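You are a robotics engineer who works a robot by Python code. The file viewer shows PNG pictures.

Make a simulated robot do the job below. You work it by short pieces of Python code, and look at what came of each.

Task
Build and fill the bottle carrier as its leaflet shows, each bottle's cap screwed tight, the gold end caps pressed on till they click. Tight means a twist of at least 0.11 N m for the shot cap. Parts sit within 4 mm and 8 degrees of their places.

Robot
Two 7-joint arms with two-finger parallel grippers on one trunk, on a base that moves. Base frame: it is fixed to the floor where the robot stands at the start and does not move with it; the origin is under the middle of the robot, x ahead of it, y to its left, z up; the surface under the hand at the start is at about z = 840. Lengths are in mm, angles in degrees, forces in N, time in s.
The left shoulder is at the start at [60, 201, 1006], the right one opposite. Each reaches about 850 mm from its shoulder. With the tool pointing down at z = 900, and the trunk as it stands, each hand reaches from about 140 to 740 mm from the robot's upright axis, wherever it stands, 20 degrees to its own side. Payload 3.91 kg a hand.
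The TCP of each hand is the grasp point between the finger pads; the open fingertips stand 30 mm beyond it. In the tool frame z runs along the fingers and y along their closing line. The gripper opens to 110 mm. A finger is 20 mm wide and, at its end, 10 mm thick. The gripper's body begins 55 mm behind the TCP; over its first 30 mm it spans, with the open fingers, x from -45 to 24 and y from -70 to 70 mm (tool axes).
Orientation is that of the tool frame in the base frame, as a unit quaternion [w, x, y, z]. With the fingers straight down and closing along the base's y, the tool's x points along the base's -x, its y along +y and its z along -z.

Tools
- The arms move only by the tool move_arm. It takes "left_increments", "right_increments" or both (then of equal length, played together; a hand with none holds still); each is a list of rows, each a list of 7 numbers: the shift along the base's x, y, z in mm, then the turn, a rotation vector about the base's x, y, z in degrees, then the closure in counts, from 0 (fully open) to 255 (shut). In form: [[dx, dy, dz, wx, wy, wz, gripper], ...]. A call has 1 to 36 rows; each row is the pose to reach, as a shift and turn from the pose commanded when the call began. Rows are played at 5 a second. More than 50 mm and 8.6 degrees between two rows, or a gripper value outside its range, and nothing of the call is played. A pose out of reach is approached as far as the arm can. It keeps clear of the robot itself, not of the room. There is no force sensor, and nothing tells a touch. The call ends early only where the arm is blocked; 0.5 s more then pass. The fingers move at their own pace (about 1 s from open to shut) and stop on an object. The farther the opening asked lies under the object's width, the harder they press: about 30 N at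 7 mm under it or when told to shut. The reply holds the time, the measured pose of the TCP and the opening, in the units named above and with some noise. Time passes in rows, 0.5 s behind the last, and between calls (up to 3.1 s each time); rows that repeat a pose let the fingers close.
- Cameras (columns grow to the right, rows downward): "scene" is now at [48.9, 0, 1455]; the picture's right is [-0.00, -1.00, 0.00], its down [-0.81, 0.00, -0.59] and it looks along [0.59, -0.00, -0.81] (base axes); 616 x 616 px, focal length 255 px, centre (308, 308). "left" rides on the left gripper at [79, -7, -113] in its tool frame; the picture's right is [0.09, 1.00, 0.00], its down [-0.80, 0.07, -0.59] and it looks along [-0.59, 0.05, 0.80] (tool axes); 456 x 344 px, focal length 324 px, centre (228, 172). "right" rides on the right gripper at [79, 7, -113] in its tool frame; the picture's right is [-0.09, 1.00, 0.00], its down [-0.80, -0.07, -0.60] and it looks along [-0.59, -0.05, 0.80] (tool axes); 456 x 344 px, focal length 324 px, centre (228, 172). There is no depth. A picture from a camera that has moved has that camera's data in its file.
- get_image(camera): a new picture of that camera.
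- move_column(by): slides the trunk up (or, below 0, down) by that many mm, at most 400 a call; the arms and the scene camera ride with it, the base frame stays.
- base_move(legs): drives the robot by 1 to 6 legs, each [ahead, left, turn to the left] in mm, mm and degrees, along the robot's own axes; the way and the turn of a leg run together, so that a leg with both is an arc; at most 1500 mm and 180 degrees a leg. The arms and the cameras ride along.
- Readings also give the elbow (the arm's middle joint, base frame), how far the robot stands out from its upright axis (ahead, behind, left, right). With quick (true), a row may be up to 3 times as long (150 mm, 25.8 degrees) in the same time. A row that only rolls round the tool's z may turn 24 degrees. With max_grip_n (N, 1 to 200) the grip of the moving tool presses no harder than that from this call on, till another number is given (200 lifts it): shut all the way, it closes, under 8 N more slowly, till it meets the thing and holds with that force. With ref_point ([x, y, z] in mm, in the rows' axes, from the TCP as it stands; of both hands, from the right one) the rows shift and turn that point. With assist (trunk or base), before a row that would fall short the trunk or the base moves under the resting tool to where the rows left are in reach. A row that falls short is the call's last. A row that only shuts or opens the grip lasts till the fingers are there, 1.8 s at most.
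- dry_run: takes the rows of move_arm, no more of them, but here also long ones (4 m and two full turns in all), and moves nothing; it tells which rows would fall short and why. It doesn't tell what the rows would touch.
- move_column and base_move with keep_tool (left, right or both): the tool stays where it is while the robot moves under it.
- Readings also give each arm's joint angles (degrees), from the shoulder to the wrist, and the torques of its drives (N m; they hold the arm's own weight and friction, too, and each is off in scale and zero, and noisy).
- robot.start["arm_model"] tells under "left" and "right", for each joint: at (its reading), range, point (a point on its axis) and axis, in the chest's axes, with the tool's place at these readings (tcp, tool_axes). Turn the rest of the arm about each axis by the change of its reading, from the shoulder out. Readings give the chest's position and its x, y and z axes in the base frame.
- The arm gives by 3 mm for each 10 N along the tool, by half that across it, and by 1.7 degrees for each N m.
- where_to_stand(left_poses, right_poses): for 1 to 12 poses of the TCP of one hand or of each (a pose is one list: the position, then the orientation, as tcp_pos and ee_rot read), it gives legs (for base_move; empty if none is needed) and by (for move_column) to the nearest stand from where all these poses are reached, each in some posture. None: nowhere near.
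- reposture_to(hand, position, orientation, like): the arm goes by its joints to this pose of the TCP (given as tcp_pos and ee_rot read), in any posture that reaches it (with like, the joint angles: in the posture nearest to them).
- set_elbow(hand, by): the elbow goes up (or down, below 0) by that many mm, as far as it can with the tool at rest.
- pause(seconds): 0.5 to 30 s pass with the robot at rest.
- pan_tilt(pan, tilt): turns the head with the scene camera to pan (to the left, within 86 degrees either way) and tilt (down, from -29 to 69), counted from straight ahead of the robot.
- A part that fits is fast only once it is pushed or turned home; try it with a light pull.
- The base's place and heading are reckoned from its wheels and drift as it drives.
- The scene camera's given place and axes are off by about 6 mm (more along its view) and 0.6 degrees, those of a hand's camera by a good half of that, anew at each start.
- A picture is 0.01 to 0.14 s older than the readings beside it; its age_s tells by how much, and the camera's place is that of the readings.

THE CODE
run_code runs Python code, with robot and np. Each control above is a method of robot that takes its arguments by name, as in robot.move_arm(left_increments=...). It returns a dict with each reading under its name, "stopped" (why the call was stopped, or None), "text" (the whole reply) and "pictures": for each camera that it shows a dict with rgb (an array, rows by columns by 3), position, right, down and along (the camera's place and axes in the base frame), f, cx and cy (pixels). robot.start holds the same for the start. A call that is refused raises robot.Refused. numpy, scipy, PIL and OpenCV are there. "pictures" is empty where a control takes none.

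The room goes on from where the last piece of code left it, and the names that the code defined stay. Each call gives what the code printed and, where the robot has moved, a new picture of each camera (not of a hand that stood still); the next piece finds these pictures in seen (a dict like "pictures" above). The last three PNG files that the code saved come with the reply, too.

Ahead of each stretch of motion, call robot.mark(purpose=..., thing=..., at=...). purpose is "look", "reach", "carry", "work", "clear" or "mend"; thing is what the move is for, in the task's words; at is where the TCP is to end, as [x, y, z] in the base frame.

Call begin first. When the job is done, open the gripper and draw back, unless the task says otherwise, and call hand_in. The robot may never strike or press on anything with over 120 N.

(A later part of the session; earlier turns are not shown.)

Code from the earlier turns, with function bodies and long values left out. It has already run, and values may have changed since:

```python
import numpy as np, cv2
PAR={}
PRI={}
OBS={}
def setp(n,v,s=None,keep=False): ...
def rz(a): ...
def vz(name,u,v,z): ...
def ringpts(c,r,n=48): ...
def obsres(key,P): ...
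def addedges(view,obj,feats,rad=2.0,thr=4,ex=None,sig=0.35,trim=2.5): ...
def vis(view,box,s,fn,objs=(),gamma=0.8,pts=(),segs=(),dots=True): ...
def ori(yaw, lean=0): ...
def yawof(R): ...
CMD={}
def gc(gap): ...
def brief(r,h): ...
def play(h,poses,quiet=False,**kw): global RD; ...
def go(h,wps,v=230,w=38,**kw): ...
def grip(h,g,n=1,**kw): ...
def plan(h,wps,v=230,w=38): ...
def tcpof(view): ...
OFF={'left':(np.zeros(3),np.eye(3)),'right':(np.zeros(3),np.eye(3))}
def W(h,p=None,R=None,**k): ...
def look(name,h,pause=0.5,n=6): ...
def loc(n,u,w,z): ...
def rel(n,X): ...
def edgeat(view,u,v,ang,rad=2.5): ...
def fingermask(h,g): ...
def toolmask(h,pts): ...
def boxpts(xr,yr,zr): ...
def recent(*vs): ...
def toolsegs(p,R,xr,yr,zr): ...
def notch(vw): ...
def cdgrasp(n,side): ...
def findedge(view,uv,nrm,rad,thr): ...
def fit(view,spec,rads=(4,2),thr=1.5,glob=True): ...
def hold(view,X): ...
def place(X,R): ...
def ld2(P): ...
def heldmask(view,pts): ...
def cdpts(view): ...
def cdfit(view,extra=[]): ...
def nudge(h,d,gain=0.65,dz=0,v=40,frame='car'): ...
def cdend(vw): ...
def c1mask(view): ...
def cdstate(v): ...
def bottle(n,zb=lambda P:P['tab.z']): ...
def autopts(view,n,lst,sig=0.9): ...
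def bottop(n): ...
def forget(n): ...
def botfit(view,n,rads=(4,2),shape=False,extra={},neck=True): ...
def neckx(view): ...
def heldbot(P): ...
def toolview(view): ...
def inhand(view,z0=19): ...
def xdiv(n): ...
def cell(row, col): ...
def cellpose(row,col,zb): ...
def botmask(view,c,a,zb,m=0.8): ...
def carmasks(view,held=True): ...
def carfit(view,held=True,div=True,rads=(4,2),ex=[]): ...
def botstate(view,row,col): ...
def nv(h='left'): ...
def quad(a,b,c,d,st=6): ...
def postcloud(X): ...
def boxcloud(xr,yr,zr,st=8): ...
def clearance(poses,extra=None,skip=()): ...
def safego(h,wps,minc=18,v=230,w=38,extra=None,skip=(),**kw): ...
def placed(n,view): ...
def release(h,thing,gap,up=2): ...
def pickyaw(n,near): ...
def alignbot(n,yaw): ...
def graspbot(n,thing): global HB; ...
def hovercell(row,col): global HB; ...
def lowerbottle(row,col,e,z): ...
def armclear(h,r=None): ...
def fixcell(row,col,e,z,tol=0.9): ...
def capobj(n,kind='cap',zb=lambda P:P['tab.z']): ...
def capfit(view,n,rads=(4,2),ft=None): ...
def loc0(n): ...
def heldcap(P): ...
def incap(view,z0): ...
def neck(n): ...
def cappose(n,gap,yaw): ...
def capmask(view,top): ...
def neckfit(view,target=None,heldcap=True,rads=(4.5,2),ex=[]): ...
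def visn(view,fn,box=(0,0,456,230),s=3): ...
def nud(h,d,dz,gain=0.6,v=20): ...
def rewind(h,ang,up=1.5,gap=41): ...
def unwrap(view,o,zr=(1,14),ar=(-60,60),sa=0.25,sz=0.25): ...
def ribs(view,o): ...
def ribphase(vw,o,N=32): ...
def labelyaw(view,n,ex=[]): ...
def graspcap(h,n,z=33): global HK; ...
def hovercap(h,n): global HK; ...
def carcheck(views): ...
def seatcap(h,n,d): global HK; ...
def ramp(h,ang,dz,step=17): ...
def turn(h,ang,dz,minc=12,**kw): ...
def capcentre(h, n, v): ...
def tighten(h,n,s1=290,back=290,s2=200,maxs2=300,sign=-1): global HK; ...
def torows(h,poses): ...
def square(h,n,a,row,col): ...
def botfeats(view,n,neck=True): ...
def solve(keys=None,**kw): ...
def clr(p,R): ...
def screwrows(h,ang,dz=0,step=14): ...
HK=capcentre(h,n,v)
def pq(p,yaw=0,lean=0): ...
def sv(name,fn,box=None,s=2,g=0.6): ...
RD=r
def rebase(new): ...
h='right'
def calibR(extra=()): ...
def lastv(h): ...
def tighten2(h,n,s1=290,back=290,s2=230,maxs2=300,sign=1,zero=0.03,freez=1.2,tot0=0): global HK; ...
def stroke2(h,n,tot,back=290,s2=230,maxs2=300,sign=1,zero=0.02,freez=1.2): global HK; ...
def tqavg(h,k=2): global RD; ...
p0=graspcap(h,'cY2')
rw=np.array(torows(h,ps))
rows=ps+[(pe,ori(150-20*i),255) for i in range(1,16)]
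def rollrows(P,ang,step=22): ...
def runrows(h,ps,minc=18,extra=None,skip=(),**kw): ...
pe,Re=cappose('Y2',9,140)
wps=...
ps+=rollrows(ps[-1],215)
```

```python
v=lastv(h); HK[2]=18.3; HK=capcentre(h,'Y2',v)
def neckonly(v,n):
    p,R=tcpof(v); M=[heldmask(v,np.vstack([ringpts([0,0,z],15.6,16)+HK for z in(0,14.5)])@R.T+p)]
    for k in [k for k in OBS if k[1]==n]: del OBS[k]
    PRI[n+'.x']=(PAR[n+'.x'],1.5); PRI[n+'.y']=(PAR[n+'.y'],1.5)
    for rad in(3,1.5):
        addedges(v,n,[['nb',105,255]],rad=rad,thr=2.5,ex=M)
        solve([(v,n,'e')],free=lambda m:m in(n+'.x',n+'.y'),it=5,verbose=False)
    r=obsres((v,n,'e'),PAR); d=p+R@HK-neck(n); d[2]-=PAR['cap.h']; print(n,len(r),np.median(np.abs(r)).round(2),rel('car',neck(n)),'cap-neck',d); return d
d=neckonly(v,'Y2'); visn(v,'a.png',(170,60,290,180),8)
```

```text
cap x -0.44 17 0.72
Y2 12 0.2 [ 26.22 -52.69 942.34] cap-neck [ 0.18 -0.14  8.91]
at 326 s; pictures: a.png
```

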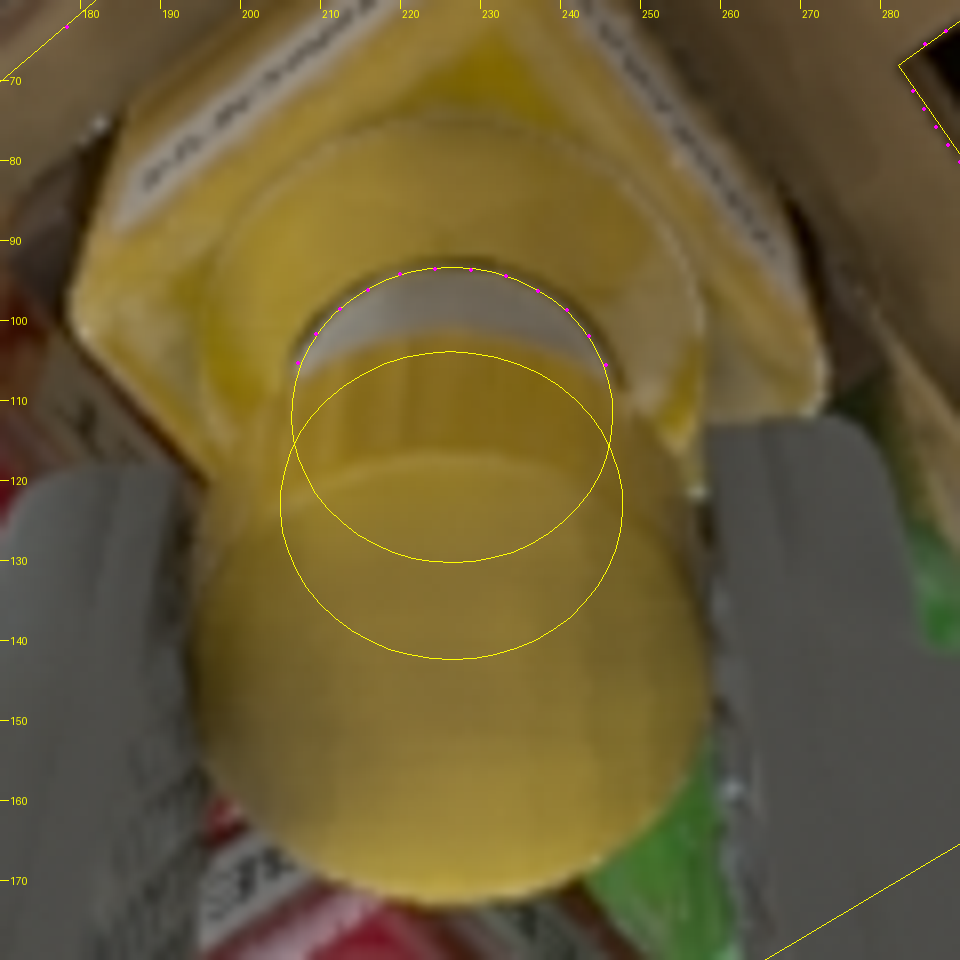

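```python
d=seatcap(h,'Y2',d)
assert d[2]<-4.3
def stroke1(h,n,s1,thing):
    robot.mark(purpose="work",thing=thing,at=(CMD[h]['p']-[0,0,5.5]).tolist())
    z0=RD[h+'_tcp_pos'][2]; r=turn(h,s1,-s1/110,quiet=True); print(brief(r,h)); armclear(h)
    v=look(nv(h),h,pause=0); d=neckfit(v,n,rads=(4,2)); print('sank',z0-r[h+'_tcp_pos'][2]); return d
d=stroke1(h,'Y2',282,'yellow cap')
```

```text
cap in hand 24 1.07 [ 0.8  -0.24 16.8 ]
cap moved in hand [ 1.24 -0.24 -1.5 ]
R115 {'car': (66, 0.3)} zb 852.6
R115 tcp [722.9 -23.2 968.2] yaw -220.46 cmd-act [ 0.25  1.29 -2.73] [ 0.24 -0.25  0.27]
cap bottom - neck top [ 0.57 -0.47 -6.69]
t=327.1 right p=[723.4, -22.4, 967.9] err=[0.2, -0.5, 2.4] rerr=[-0.1, 0.2, -0.3] gap=30.2 elbow=[493.1, -161.5, 1330.5]
   q=[35.1, 39.2, 21.9, 83.1, -39.0, 59.3, -107.8] tq=[-4.19, -11.15, 2.31, -3.46, 0.05, -0.08, 0.04] stopped=None
clearance {'leaf': (72, 9), 'wall': (36, 0), 'sill': (53, 15), 'p1': (355, 11), 'p2': (413, 10), 'side': (590, 2)}
t=331.1 right p=[722.7, -22.2, 966.9] err=[-0.5, -0.8, 4.0] rerr=[-0.3, -0.2, 0.1] gap=30.2 elbow=[479.7, -18.2, 1364.1]
   q=[-3.4, 43.3, -39.1, 83.3, 9.4, 51.6, 141.5] tq=[-4.64, -10.0, -0.93, -4.15, 0.22, -0.19, 0.04] stopped=None
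arm axis to leaflet: upper 222.0 fore 171.0
R116 {'car': (16, 0.36), 'Y1': (3, 1.16)} zb 852.6
R116 tcp [722.8 -21.9 966.2] yaw -142.08 cmd-act [ 0.33  0.49 -3.28] [ 0.37  0.04 -0.11]
cap bottom - neck top [ 0.55  0.34 -8.7 ]
sank 1.0
at 331 s; pictures: scene, right, h.png
```

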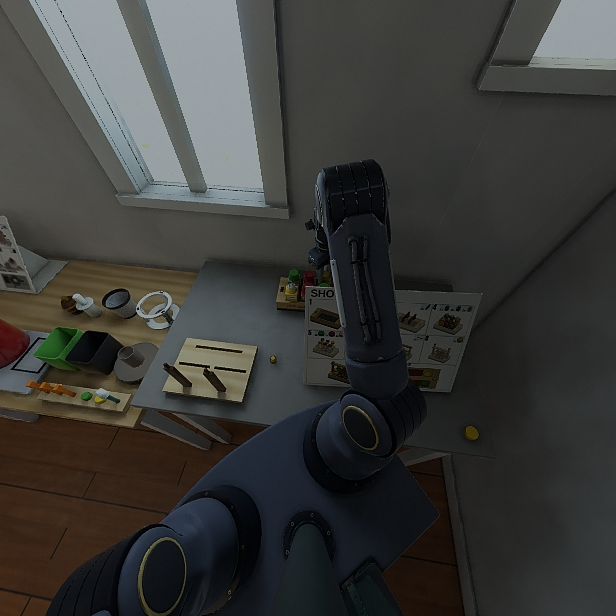

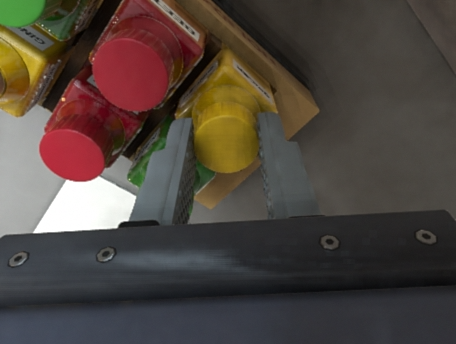

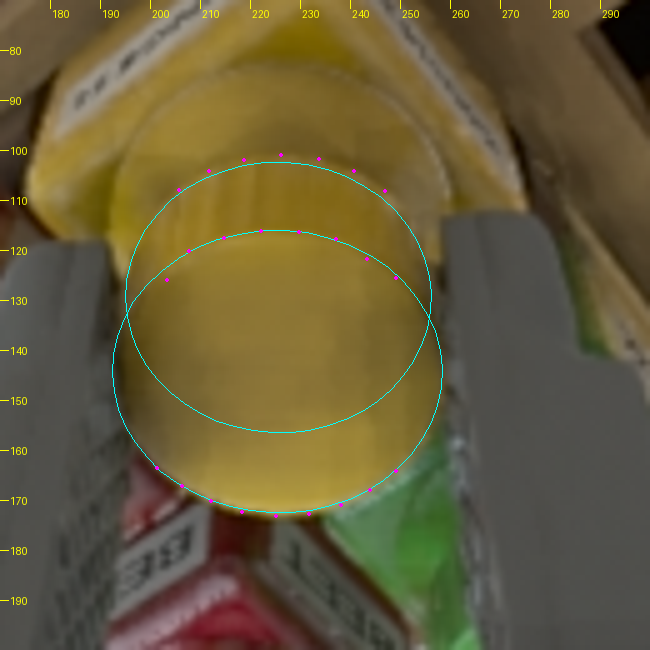

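```python
def stroke2(h,n,tot,back=290,goal=560,maxs2=305,sign=1,zero=0.015,freez=0):
    global HK,RD
    c=CMD[h]; C=c['p']+c['R']@(HK*[1,1,0]); k=int(np.ceil(back/22)); up=np.clip(freez-OFF[h][0][2],0,3)
    rows=[(c['p']+[0,0,up],c['R'],gc(41))]+[(c['p']+(C-c['p'])*min(1,i/4)+[0,0,up],rz(back*i/k)@c['R'],gc(41)) for i in range(1,k+1)]
    assert clearance(rows)>12
    t=robot.dry_run(**{h+'_increments':torows(h,rows)})['text']; assert 'every row is in reach' in t,t
    play(h,rows,quiet=True); r=grip(h,255,quiet=True); print(brief(r,h))
    v=look(nv(h),h,pause=0); neckfit(v,rads=(4,2)); HK=capcentre(h,n,v)
    s2=goal-24-tot; r=turn(h,s2,-s2/110,quiet=True); tot+=s2; done=s2
    while True:
        tq=sign*r[h+'_joint torques'][6]-zero; print(tot,'torque',round(tq,3),'z',r[h+'_tcp_pos'][2],'j7',r[h+'_joint angles'][6])
        if tq>=0.17:
            tq=sign*tqavg(h,2)-zero
            if tq>=0.17: break
        if done>=maxs2: break
        a=min(maxs2-done,24 if tq<0.14 else 12); rows=screwrows(h,a,dz=-a/300,step=12); assert clearance(rows)>12
        r=play(h,rows,quiet=True); tot+=a; done+=a
    v=look(nv(h),h,pause=0); neckfit(v,n,rads=(4,2))
    X=tcpof(v)[0]+tcpof(v)[1]@HK; PAR[n+'.x'],PAR[n+'.y']=X[:2]; PAR[n+'.a']=PAR['car.a']-5
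    a=labelyaw(v,n); vis(v,(130,10,350,210),5,'a.png',[n]); return a
a=stroke2(h,'Y2',282,back=290,freez=-0.3)
```

```text
clearance {'leaf': (73, 6), 'wall': (28, 14), 'sill': (52, 1), 'p1': (355, 4), 'p2': (414, 5), 'side': (590, 10)}
t=335.7 right p=[721.3, -22.9, 966.7] err=[-1.5, -1.2, 0.8] rerr=[0.2, -0.0, -0.3] gap=30.4 elbow=[493.3, -167.7, 1331.3]
   q=[36.7, 39.4, 23.9, 83.7, -40.2, 59.2, -115.2] tq=[-3.6, -12.17, 2.57, -4.23, -0.05, 0.33, -0.05] stopped=None
R117 {'car': (65, 0.49)} zb 852.6
R117 tcp [721.9 -24.  966.2] yaw -212.37 cmd-act [ 0.88  2.32 -0.28] [-0.1  -0.1   0.18]
cap x -2.51 17 0.62
clearance {'leaf': (69, 8), 'wall': (32, 0), 'sill': (66, 15), 'p1': (350, 10), 'p2': (409, 12), 'side': (589, 3)}
536 torque 0.025 z 964.6 j7 111.2
clearance {'leaf': (105, 1), 'wall': (60, 1), 'sill': (52, 0), 'p1': (389, 0), 'p2': (448, 0), 'side': (631, 1)}
560 torque 0.205 z 964.6 j7 130.6
j7 torque [0.22, 0.14, 0.22] mean 0.193
R118 {'car': (15, 0.23), 'Y1': (5, 0.6)} zb 852.6
R118 tcp [722.1 -19.3 965.2] yaw -129.85 cmd-act [ 0.16  0.86 -1.64] [-0.15  0.32 -0.34]
cap bottom - neck top [-1.32  1.45 -9.77]
Y2 labels 19 0.35 in carrier [ 26.06 -50.08 942.34] yaw -4.9
at 342 s; pictures: scene, right, a.png
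```

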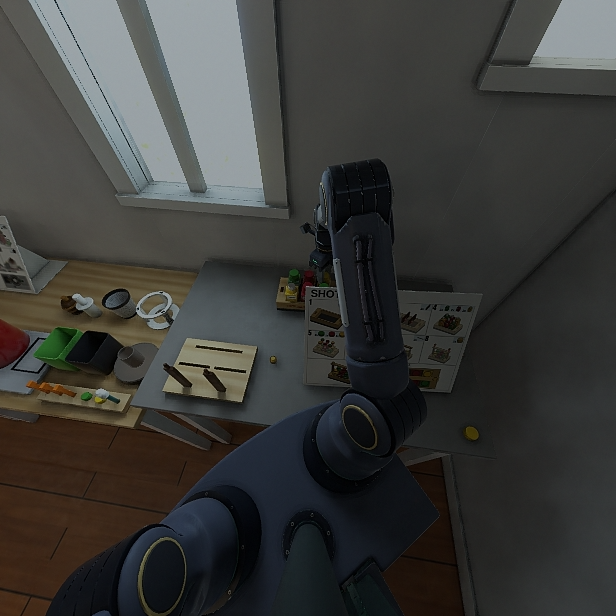

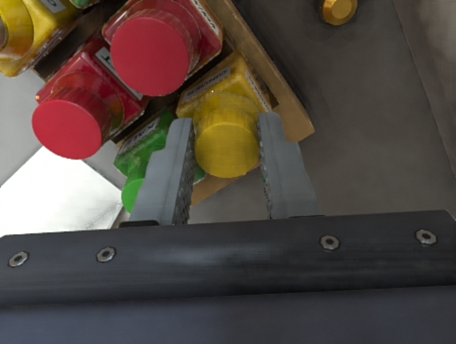

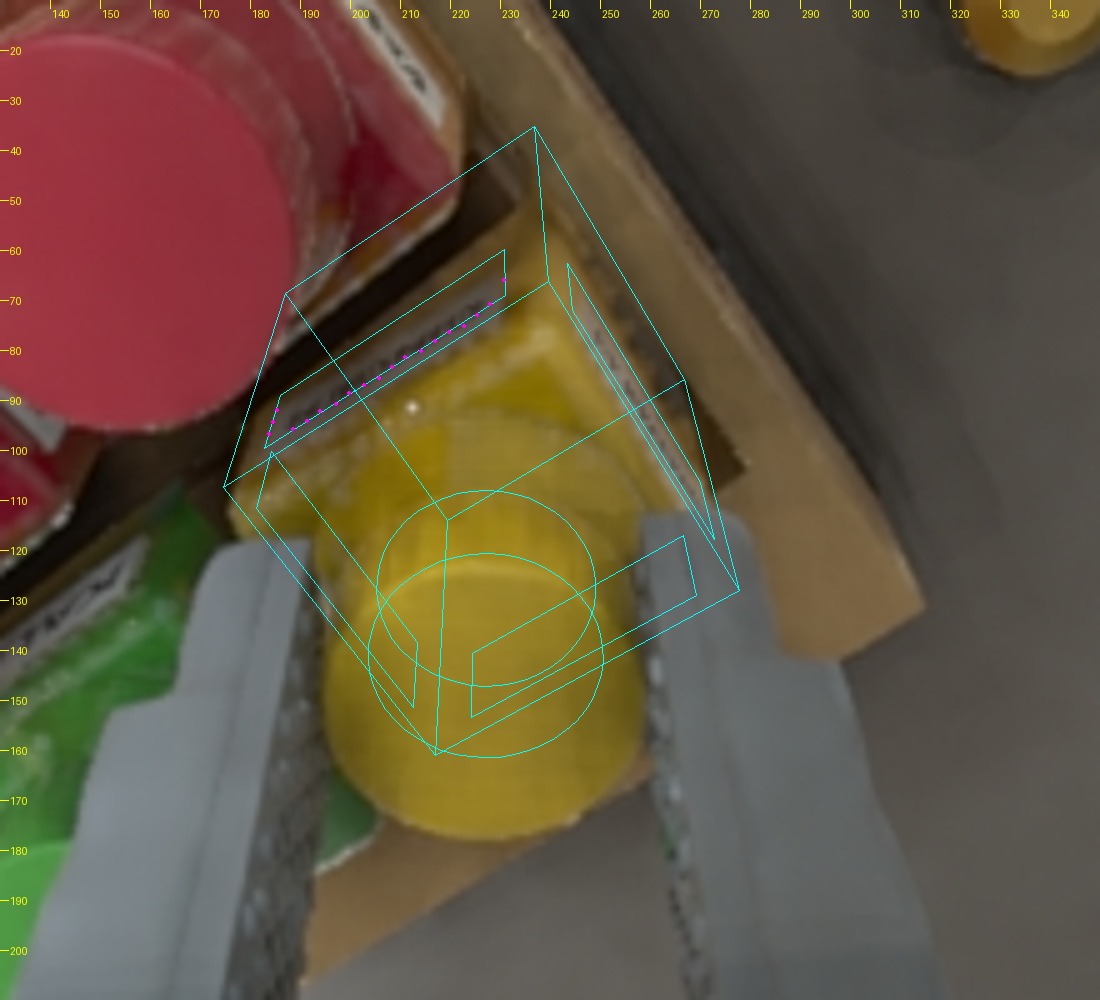

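```python
square(h,'Y2',-5.3,1,-1)
y0=yawof(CMD[h]['R']); cy=loc0('cY1')
p0=release(h,'yellow cap',41)
robot.mark(purpose="reach",thing="yellow cap",at=(cy+[0,0,33]).tolist())
wps=[W(h,p0+[0,-2,35],ori(y0+3)),W(h,[670,-90,1120],ori(y0+28),g=gc(55)),W(h,[590,-170,1185],ori(y0+50)),W(h,[430,-280,1185],ori(y0+85)),W(h,[290,-355,1060],ori(-8)),W(h,cy+[3,0,125],ori(4)),W(h,cy+[0,0,78],ori(5))]
FING=np.array([[x,y,z] for x in(-10,10) for y in(-38,-15,0,15,38) for z in(-50,-25,0,15,33)],float)
r=safego(h,wps,w=41,extra=FING,minc=30); armclear(h)
v=look(nv(h),h); vis(v,(0,0,456,230),3,'a.png',['cY1'])
```

```text
R119 {'car': (9, 0.33), 'Y1': (2, 1.28)} zb 852.6
R119 tcp [720.2 -20.5 964.4] yaw -124.91 cmd-act [ 2.77  1.23 -0.08] [ 0.1  -0.29  0.02]
torque 0.02
Y2 labels 20 0.82 in carrier [ 23.26 -49.8  942.34] yaw -7.5
clearance {'leaf': (47, 10), 'wall': (68, 0), 'sill': (50, 0), 'p1': (394, 0), 'p2': (452, 0), 'side': (209, 20)}
t=348.7 right p=[245.5, -366.1, 918.0] err=[0.3, 1.9, 1.0] rerr=[0.2, -0.1, -0.4] gap=55.2 elbow=[-13.0, -256.1, 1257.8]
   q=[2.4, -67.0, -84.3, 126.3, -79.8, 64.4, -28.0] tq=[3.16, 8.06, 4.0, -1.24, 0.07, 0.13, -0.03] stopped=None
arm axis to leaflet: upper 263.0 fore 231.0
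at 349 s; pictures: scene, right, a.png
```

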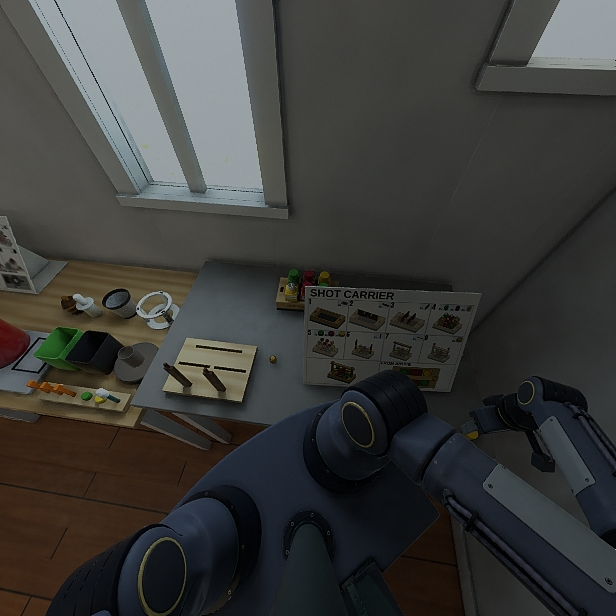

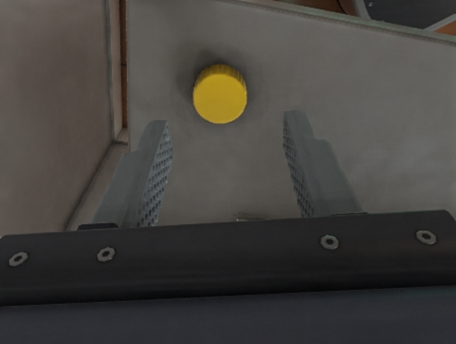

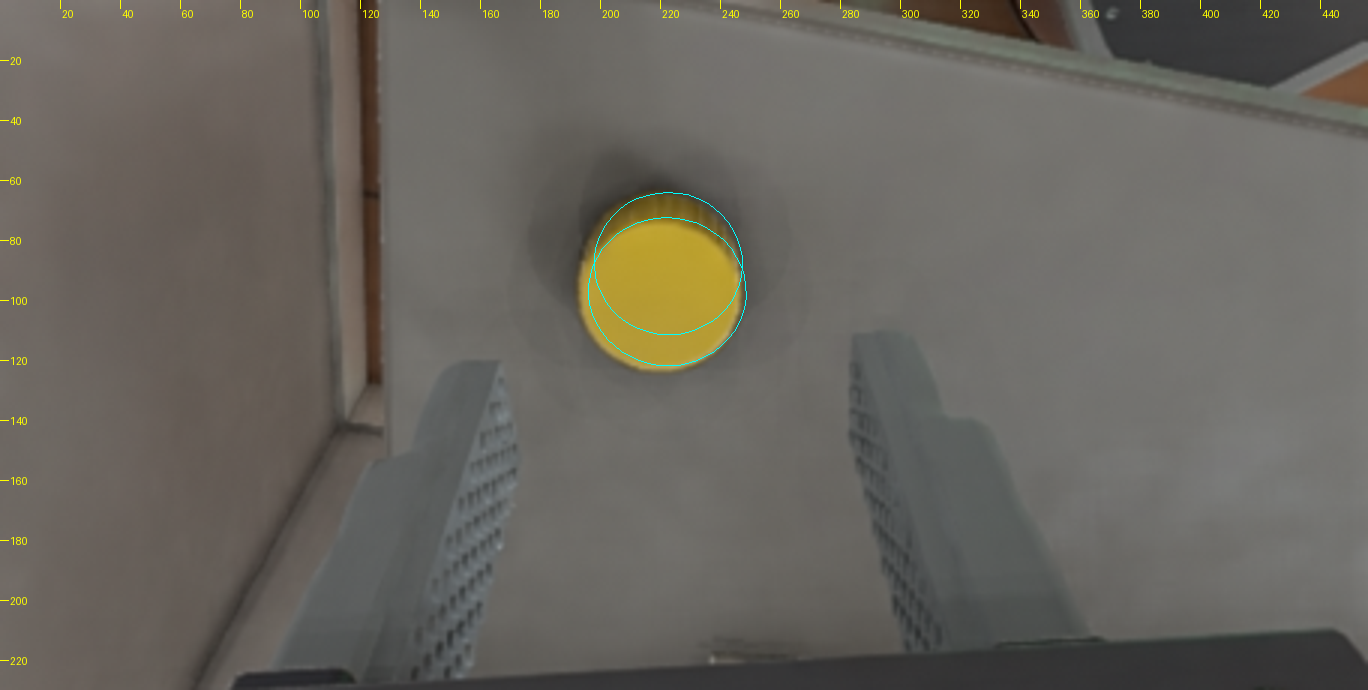

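```python
X=vz(v,220,98.5,PAR['tab.z']+PAR['cap.h']); setp('cY1.x',X[0],4); setp('cY1.y',X[1],4)
capfit(v,'cY1',ft=[['top',-180,180]]); vis(v,(160,40,280,140),6,'a.png',['cY1'])
X=loc('car',*cell(1,-1),0); PAR['Y2.x'],PAR['Y2.y']=X[:2]; PAR['Y2.a']=PAR['car.a']
vis('R119',(130,10,350,210),5,'b.png',['Y2','car'],dots=False)
```

```text
R120 cY1 29 0.22 [ 243.05 -370.57]
R120 tcp [ 245.3 -367.   918.4] yaw 4.68 cmd-act [-0.17 -0.99 -1.43] [-0.17  0.07  0.27]
tcp-cap [ 2.29  3.6  79.35]
at 349 s; pictures: a.png, b.png
```

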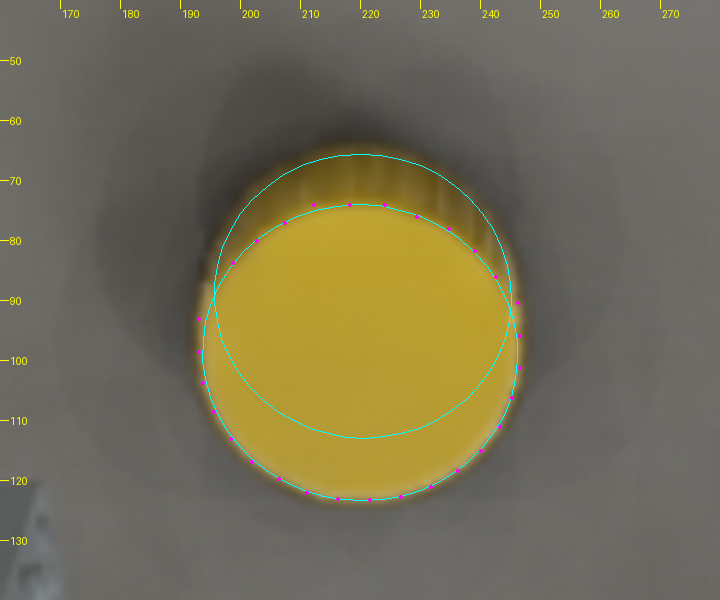

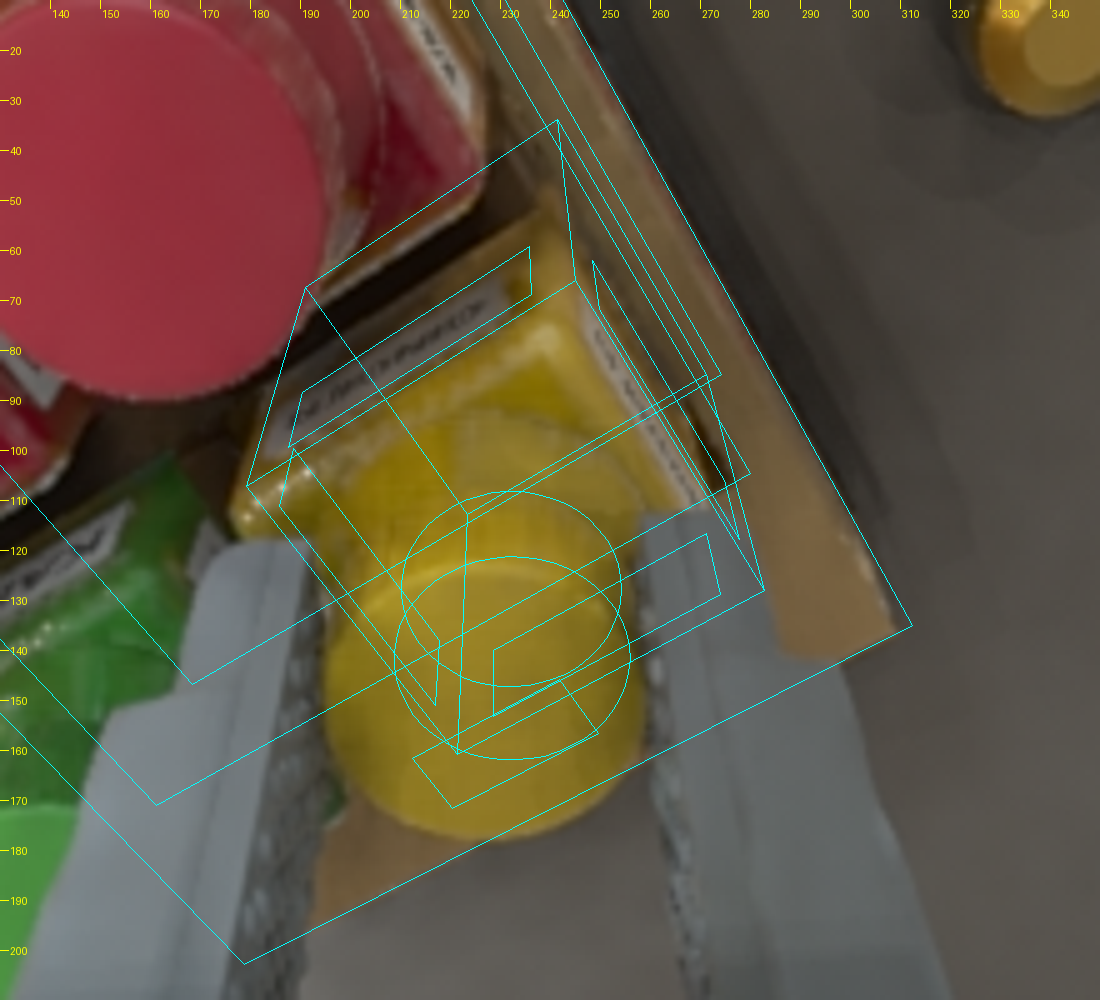

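```python
p0=graspcap(h,'cY1'); zk=float(np.clip(RD['right_tcp_pos'][2]-PAR['tab.z']-PAR['cap.h'],17.5,20)); print(zk,tcpof(lastv(h))[0]); HK[2]=(zk+tcpof(lastv(h))[0][2]-853.4)/2; HK=capcentre(h,'Y1',lastv(h)); print(HK)
pe,Re=cappose('Y1',9,145)
wps=[W(h,p0+[2,0,50],ori(8)),W(h,[300,-345,1065],ori(38)),W(h,[430,-240,1190],ori(72)),W(h,[575,-70,1190],ori(105)),W(h,[665,55,1075],ori(135)),W(h,pe+[-2,-3,25],ori(144)),W(h,pe,Re)]
ps=plan(h,wps,230,41); print(len(ps),clearance(ps,FING))
rows=ps+[(pe,ori(145-20*i),255) for i in range(1,16)]
clearance(rows[len(ps):])
print(robot.dry_run(right_increments=torows(h,ps))['text'])
print(robot.dry_run(right_increments=torows(h,rows[::-1][::2][::-1]))['text'])
```

```text
t=353.2 right p=[244.5, -372.1, 872.5] err=[1.6, -0.5, 1.8] rerr=[0.2, 0.1, -0.3] gap=30.3 elbow=[3.3, -277.5, 1245.6]
   q=[-3.2, -67.1, -95.2, 124.0, -86.1, 57.3, -25.8] tq=[2.9, 8.2, 3.96, -0.59, 0.06, 0.15, -0.04] stopped=None
cap in hand 23 0.81 [ 1.57  0.25 17.56]
19.123095628829475 [ 244.64 -373.41  873.15]
cap x -0.31 17 0.78
[-0.31  0.   19.43]
clearance {'leaf': (36, 15), 'wall': (86, 21), 'sill': (67, 21), 'p1': (322, 21), 'p2': (363, 21), 'side': (205, 0)}
22 36
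clearance {'leaf': (36, 6), 'wall': (90, 14), 'sill': (52, 14), 'p1': (264, 7), 'p2': (312, 8), 'side': (693, 3)}
every row is in reach
every row is in reach
at 353 s; pictures: scene, right, h.png
```

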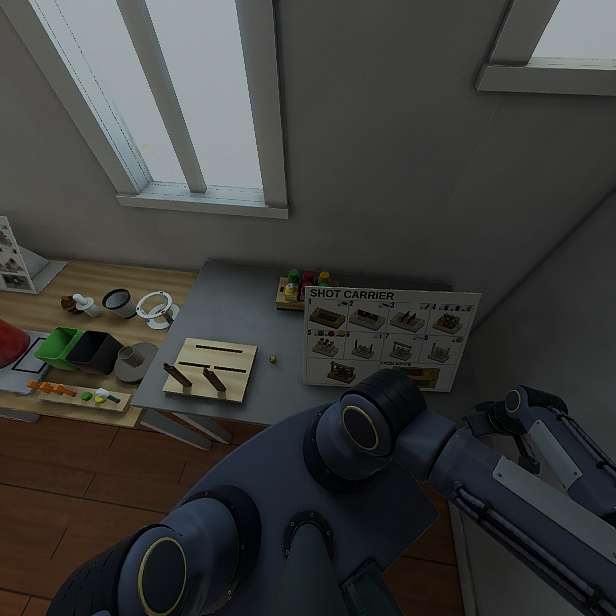

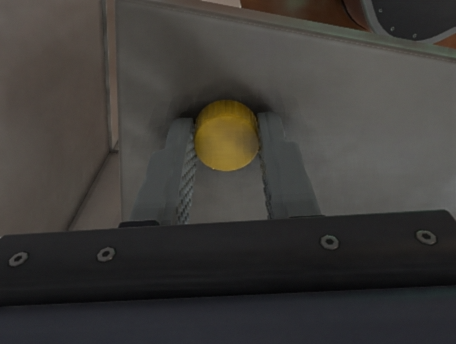

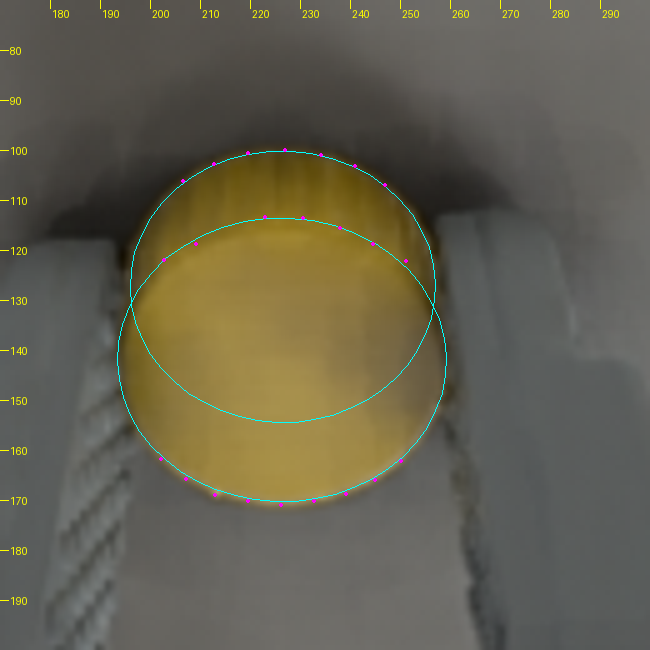

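```python
robot.mark(purpose="carry",thing="yellow cap",at=(pe-[0,0,16]).tolist())
wps[3]=W(h,[585,-70,1195],ori(105)); wps[4]=W(h,[672,55,1085],ori(135))
r=safego(h,wps[:5],w=41,extra=FING,minc=30); armclear(h)
assert r['right_elbow'][2]>1300
r=safego(h,wps[5:],w=41,extra=FING,minc=30,quiet=True); armclear(h)
v=look(nv(h),h); HK=capcentre(h,'Y1',v); neckfit(v,'Y1'); d=neckonly(v,'Y1'); visn(v,'a.png'); visn(v,'b.png',(170,60,290,180),6)
```

```text
clearance {'leaf': (48, 15), 'wall': (97, 19), 'sill': (112, 19), 'p1': (357, 19), 'p2': (411, 19), 'side': (205, 0)}
t=358.4 right p=[674.8, 54.2, 1087.4] err=[3.0, 0.2, 3.8] rerr=[-0.1, 0.3, 0.1] gap=30.3 elbow=[409.9, -48.2, 1421.4]
   q=[-14.3, 28.7, -29.2, 85.1, -6.7, 65.6, -114.1] tq=[-4.47, -8.98, 0.24, -5.86, -0.02, 0.1, 0.02] stopped=None
arm axis to leaflet: upper 262.0 fore 230.0
clearance {'leaf': (58, 0), 'wall': (86, 3), 'sill': (67, 3), 'p1': (322, 3), 'p2': (363, 3), 'side': (690, 0)}
arm axis to leaflet: upper 237.0 fore 162.0
cap x 0.2 17 0.25
R122 {'car': (36, 0.19), 'Y1': (5, 0.41)} zb 852.6
R122 tcp [685.8  87.8 986.3] yaw -214.87 cmd-act [-1.65  1.27 -2.63] [ 0.2   0.01 -0.02]
cap bottom - neck top [ 2.67 -2.51 10.2 ]
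Y1 4 1.33 [-26.85  54.22 942.34] cap-neck [ 3.77 -2.42 10.2 ]
at 360 s; pictures: scene, right, a.png, b.png
```

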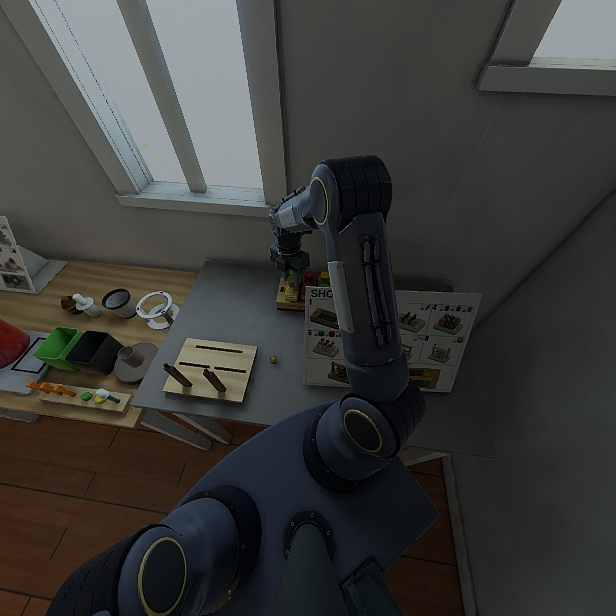

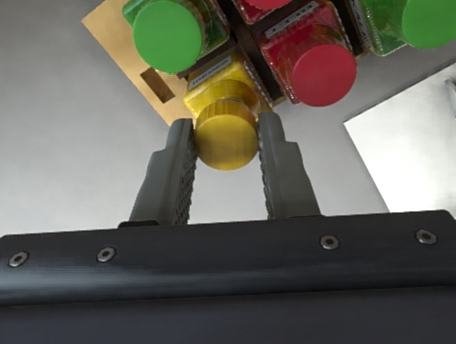

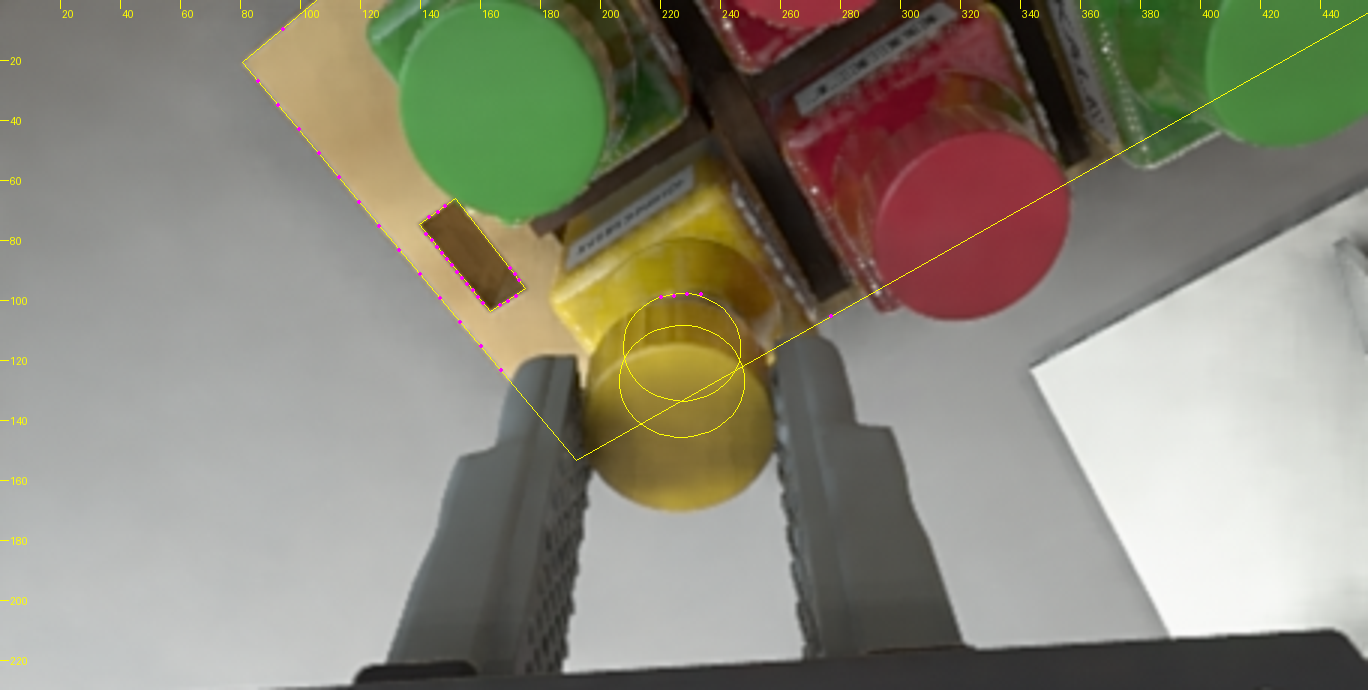

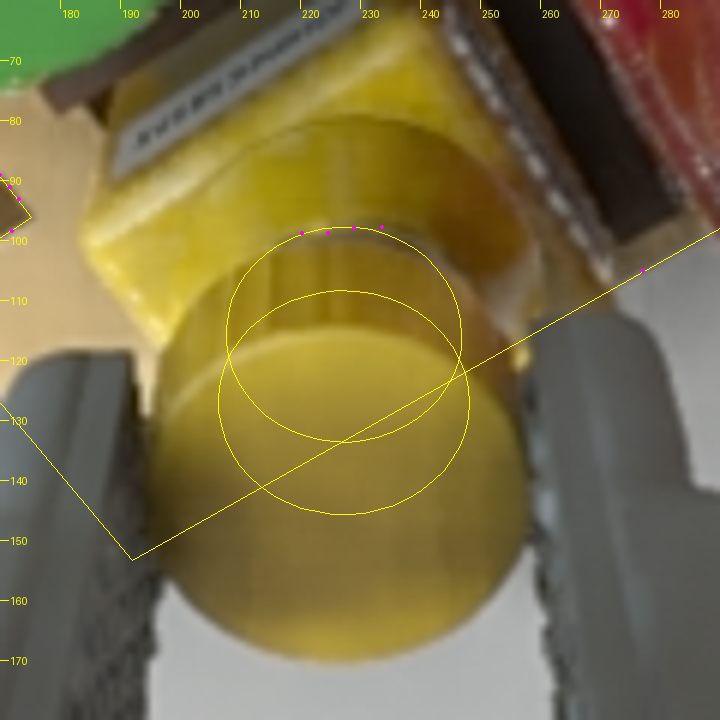

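```python
go(h,nud(h,[-3.2,2.5],-4,gain=0.85,v=15),quiet=True)
v=look(nv(h),h); neckfit(v,'Y1',rads=(3,2)); d=neckonly(v,'Y1'); visn(v,'b.png',(170,60,290,180),6)
```

```text
R123 {'car': (38, 0.28), 'Y1': (7, 0.14)} zb 852.6
R123 tcp [681.4  88.9 980.8] yaw -214.91 cmd-act [ 0.09  2.22 -1.19] [0.24 0.01 0.02]
cap bottom - neck top [-0.04 -0.75  4.76]
Y1 8 0.29 [-27.49  53.42 942.34] cap-neck [ 0.04 -0.55  4.76]
at 362 s; pictures: scene, right, b.png
```

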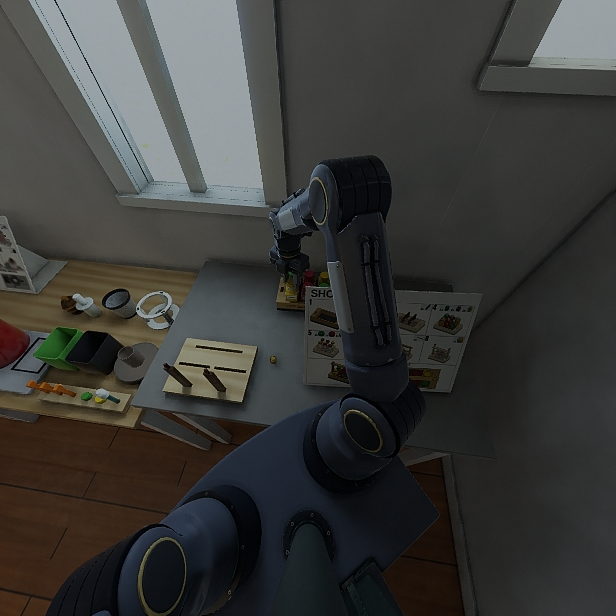

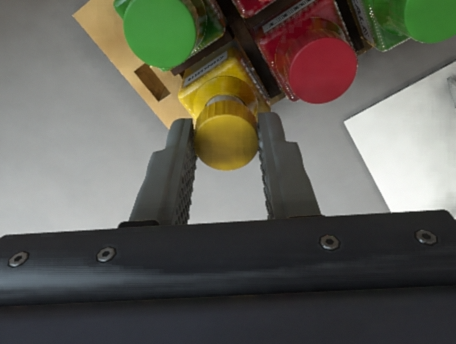

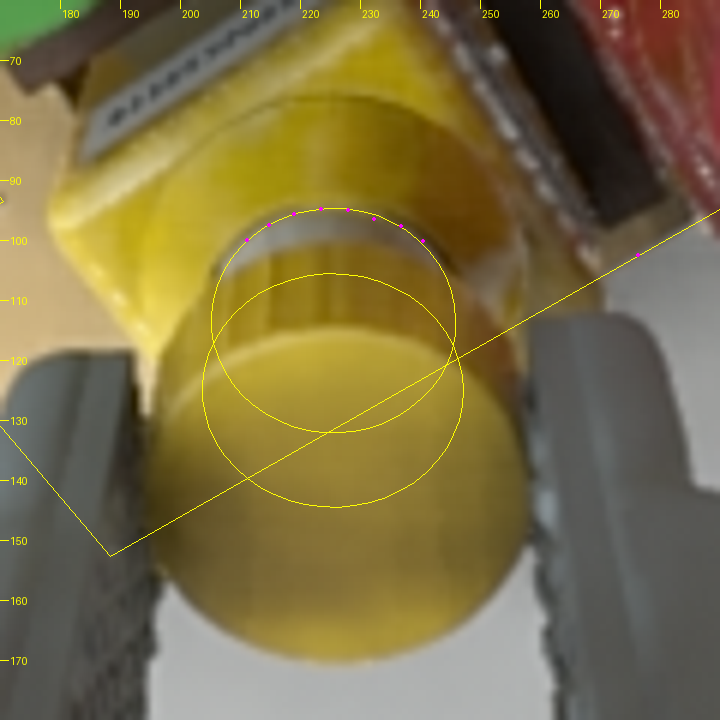

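```python
d=seatcap(h,'Y1',d)
assert d[2]<-4.5
d=stroke1(h,'Y1',280,'yellow cap')
assert d[2]<-7
a=stroke2(h,'Y1',280,back=290,goal=562,freez=-0.6)
```

```text
cap in hand 24 0.5 [ 0.79 -0.   18.58]
cap moved in hand [ 0.59 -0.   -0.85]
R124 {'car': (39, 0.24)} zb 852.6
R124 tcp [681.8  89.3 969.6] yaw -214.86 cmd-act [-0.31  2.13 -3.2 ] [ 0.13 -0.06 -0.03]
cap bottom - neck top [ 0.4  -0.2  -6.49]
t=363.1 right p=[681.4, 90.7, 971.9] err=[-0.0, -0.7, 5.5] rerr=[-0.2, -0.0, -0.1] gap=30.3 elbow=[465.0, -9.9, 1374.7]
   q=[-8.0, 42.1, -23.2, 87.1, -6.0, 49.9, -120.6] tq=[-4.11, -9.17, 0.46, -3.68, 0.17, 0.06, -0.06] stopped=None
clearance {'leaf': (33, 8), 'wall': (92, 0), 'sill': (75, 17), 'p1': (256, 11), 'p2': (303, 12), 'side': (695, 4)}
t=367.1 right p=[681.6, 90.4, 967.8] err=[0.1, -0.7, 4.0] rerr=[-0.3, 0.1, 0.2] gap=30.3 elbow=[403.1, 178.2, 1285.6]
   q=[-34.1, 72.4, -82.5, 87.2, 58.3, 68.2, 117.0] tq=[-4.4, -9.63, -3.76, -2.68, 0.4, 0.13, 0.04] stopped=None
arm axis to leaflet: upper 237.0 fore 138.0
R125 {'car': (44, 0.56)} zb 852.6
R125 tcp [681.6  89.2 967.3] yaw -134.63 cmd-act [-0.17  1.93 -3.47] [ 0.38 -0.03 -0.25]
cap bottom - neck top [ 0.29 -0.06 -8.77]
sank 4.100000000000023
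clearance {'leaf': (32, 8), 'wall': (87, 14), 'sill': (55, 14), 'p1': (256, 4), 'p2': (304, 5), 'side': (694, 11)}
t=371.7 right p=[683.0, 89.4, 968.8] err=[1.4, -1.9, 2.1] rerr=[-0.3, -0.0, -0.1] gap=30.4 elbow=[466.9, -9.8, 1377.5]
   q=[-7.4, 42.2, -22.2, 87.2, -7.1, 49.8, -129.7] tq=[-5.2, -11.22, 0.3, -3.97, 0.05, 0.13, 0.03] stopped=None
R126 {'car': (50, 0.24)} zb 852.6
R126 tcp [681.3  89.9 966.3] yaw -204.88 cmd-act [0.26 1.34 0.41] [ 0.25  0.05 -0.  ]
cap x -0.07 17 0.35
clearance {'leaf': (32, 9), 'wall': (88, 0), 'sill': (65, 0), 'p1': (255, 12), 'p2': (303, 13), 'side': (694, 5)}
538 torque 0.105 z 965.2 j7 87.3
clearance {'leaf': (66, 0), 'wall': (124, 1), 'sill': (86, 1), 'p1': (291, 0), 'p2': (339, 0), 'side': (734, 1)}
562 torque 0.185 z 967.2 j7 109.0
j7 torque [0.2, 0.27, 0.23] mean 0.233
R127 {'car': (43, 0.45)} zb 852.6
R127 tcp [682.6  90.2 966.5] yaw -126.65 cmd-act [-0.99  1.21 -2.24] [ 0.26  0.36 -0.24]
cap bottom - neck top [ 1.17  0.74 -9.56]
Y1 labels 19 0.33 in carrier [-26.43  54.93 942.34] yaw -5.8
at 378 s; pictures: scene, right, h.png, a.png
```

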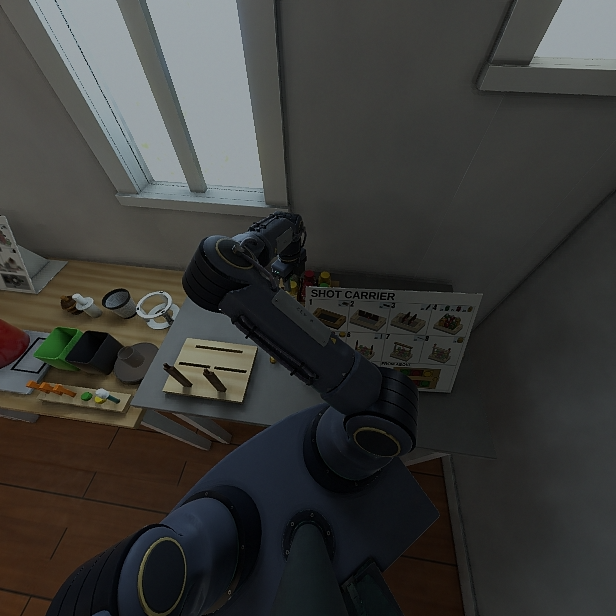

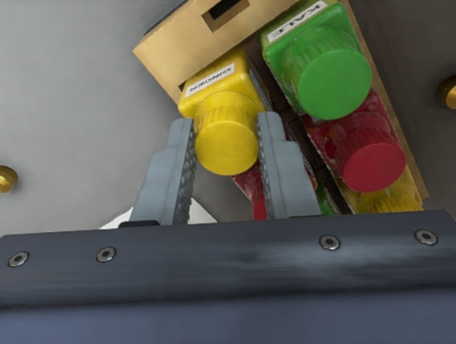

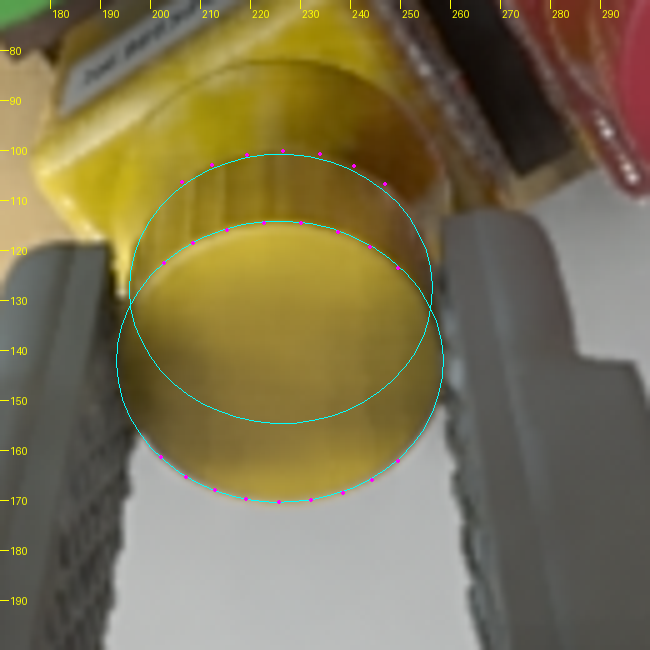

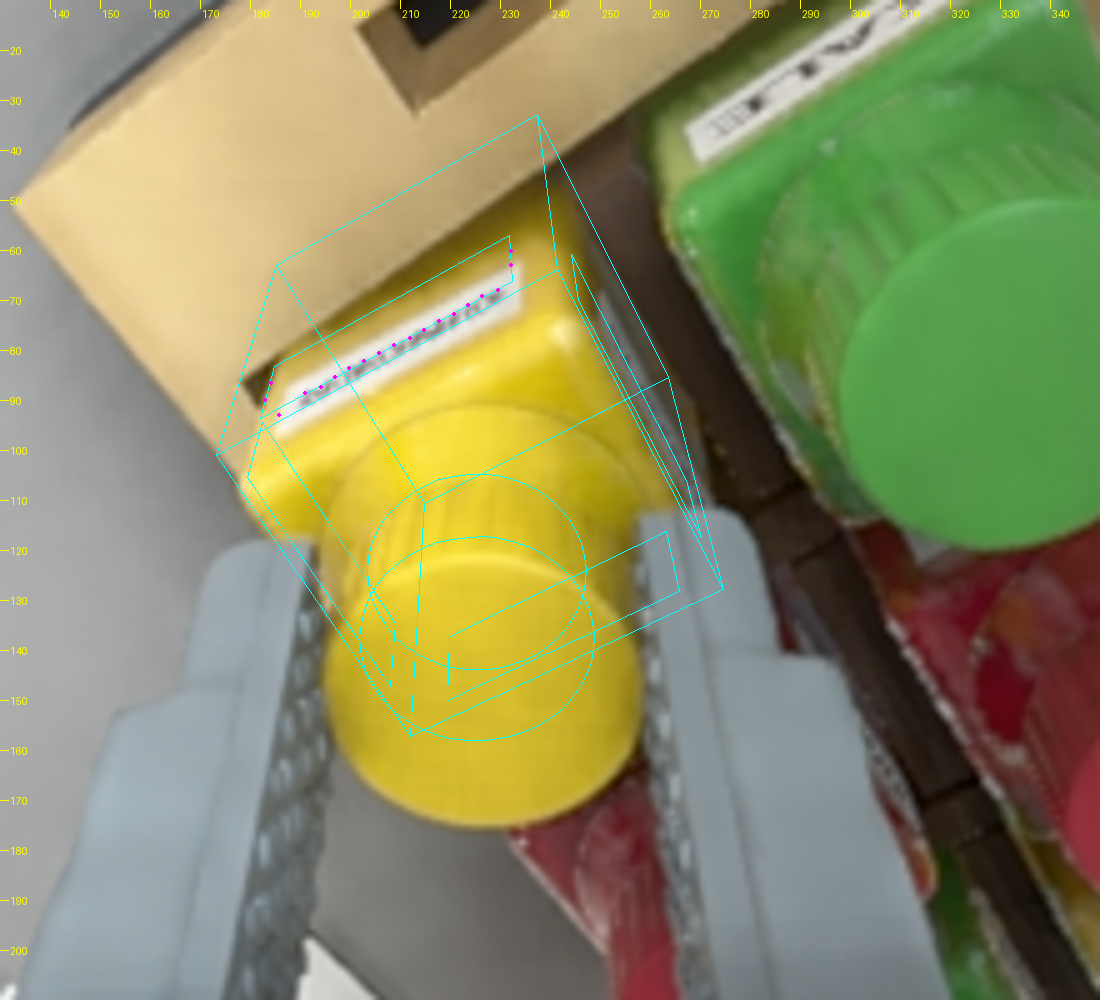

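```python
square(h,'Y1',-5.5,-1,1)
X=loc('car',*cell(-1,1),0); PAR['Y1.x'],PAR['Y1.y']=X[:2]; PAR['Y1.a']=PAR['car.a']; vis(lastv(h),(130,10,350,210),4,'b.png',['Y1'],dots=False)
y0=yawof(CMD[h]['R']); pp=np.array([PAR['p2.x'],PAR['p2.y'],1045.]); ya=PAR['rack.a']-90
p0=release(h,'yellow cap',41)
robot.mark(purpose="reach",thing="post",at=[pp[0],pp[1],965])
wps=[W(h,p0+[-2,2,35],ori(y0)),W(h,[600,190,1055],ori(y0+8)),W(h,[450,340,1065],ori(ya-3)),W(h,pp,ori(ya),g=gc(36))]
r=safego(h,wps,w=41,minc=30); armclear(h)
v=look(nv(h),h); vis(v,(100,0,360,230),5,'a.png',['p1','p2','rack'])
```

```text
R128 {'car': (33, 0.52)} zb 852.6
R128 tcp [680.9  88.5 966.2] yaw -121.3 cmd-act [ 0.65  1.52 -1.15] [ 0.1   0.11 -0.08]
torque 0.01
Y1 labels 19 0.11 in carrier [-26.81  54.82 942.34] yaw -0.8
clearance {'leaf': (67, 1), 'wall': (130, 0), 'sill': (95, 0), 'p1': (114, 11), 'p2': (99, 11), 'side': (738, 0)}
t=383.0 right p=[395.9, 387.7, 1044.5] err=[0.8, -1.5, 0.7] rerr=[-0.3, -0.1, -0.1] gap=36.1 elbow=[147.0, 201.2, 1302.3]
   q=[-80.1, 79.3, -76.5, 80.1, 56.6, 80.3, 136.2] tq=[-3.37, -13.39, -5.4, -3.51, -0.01, 0.0, -0.04] stopped=None
arm axis to leaflet: upper 265.0 fore 392.0
at 384 s; pictures: scene, right, b.png, a.png
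```

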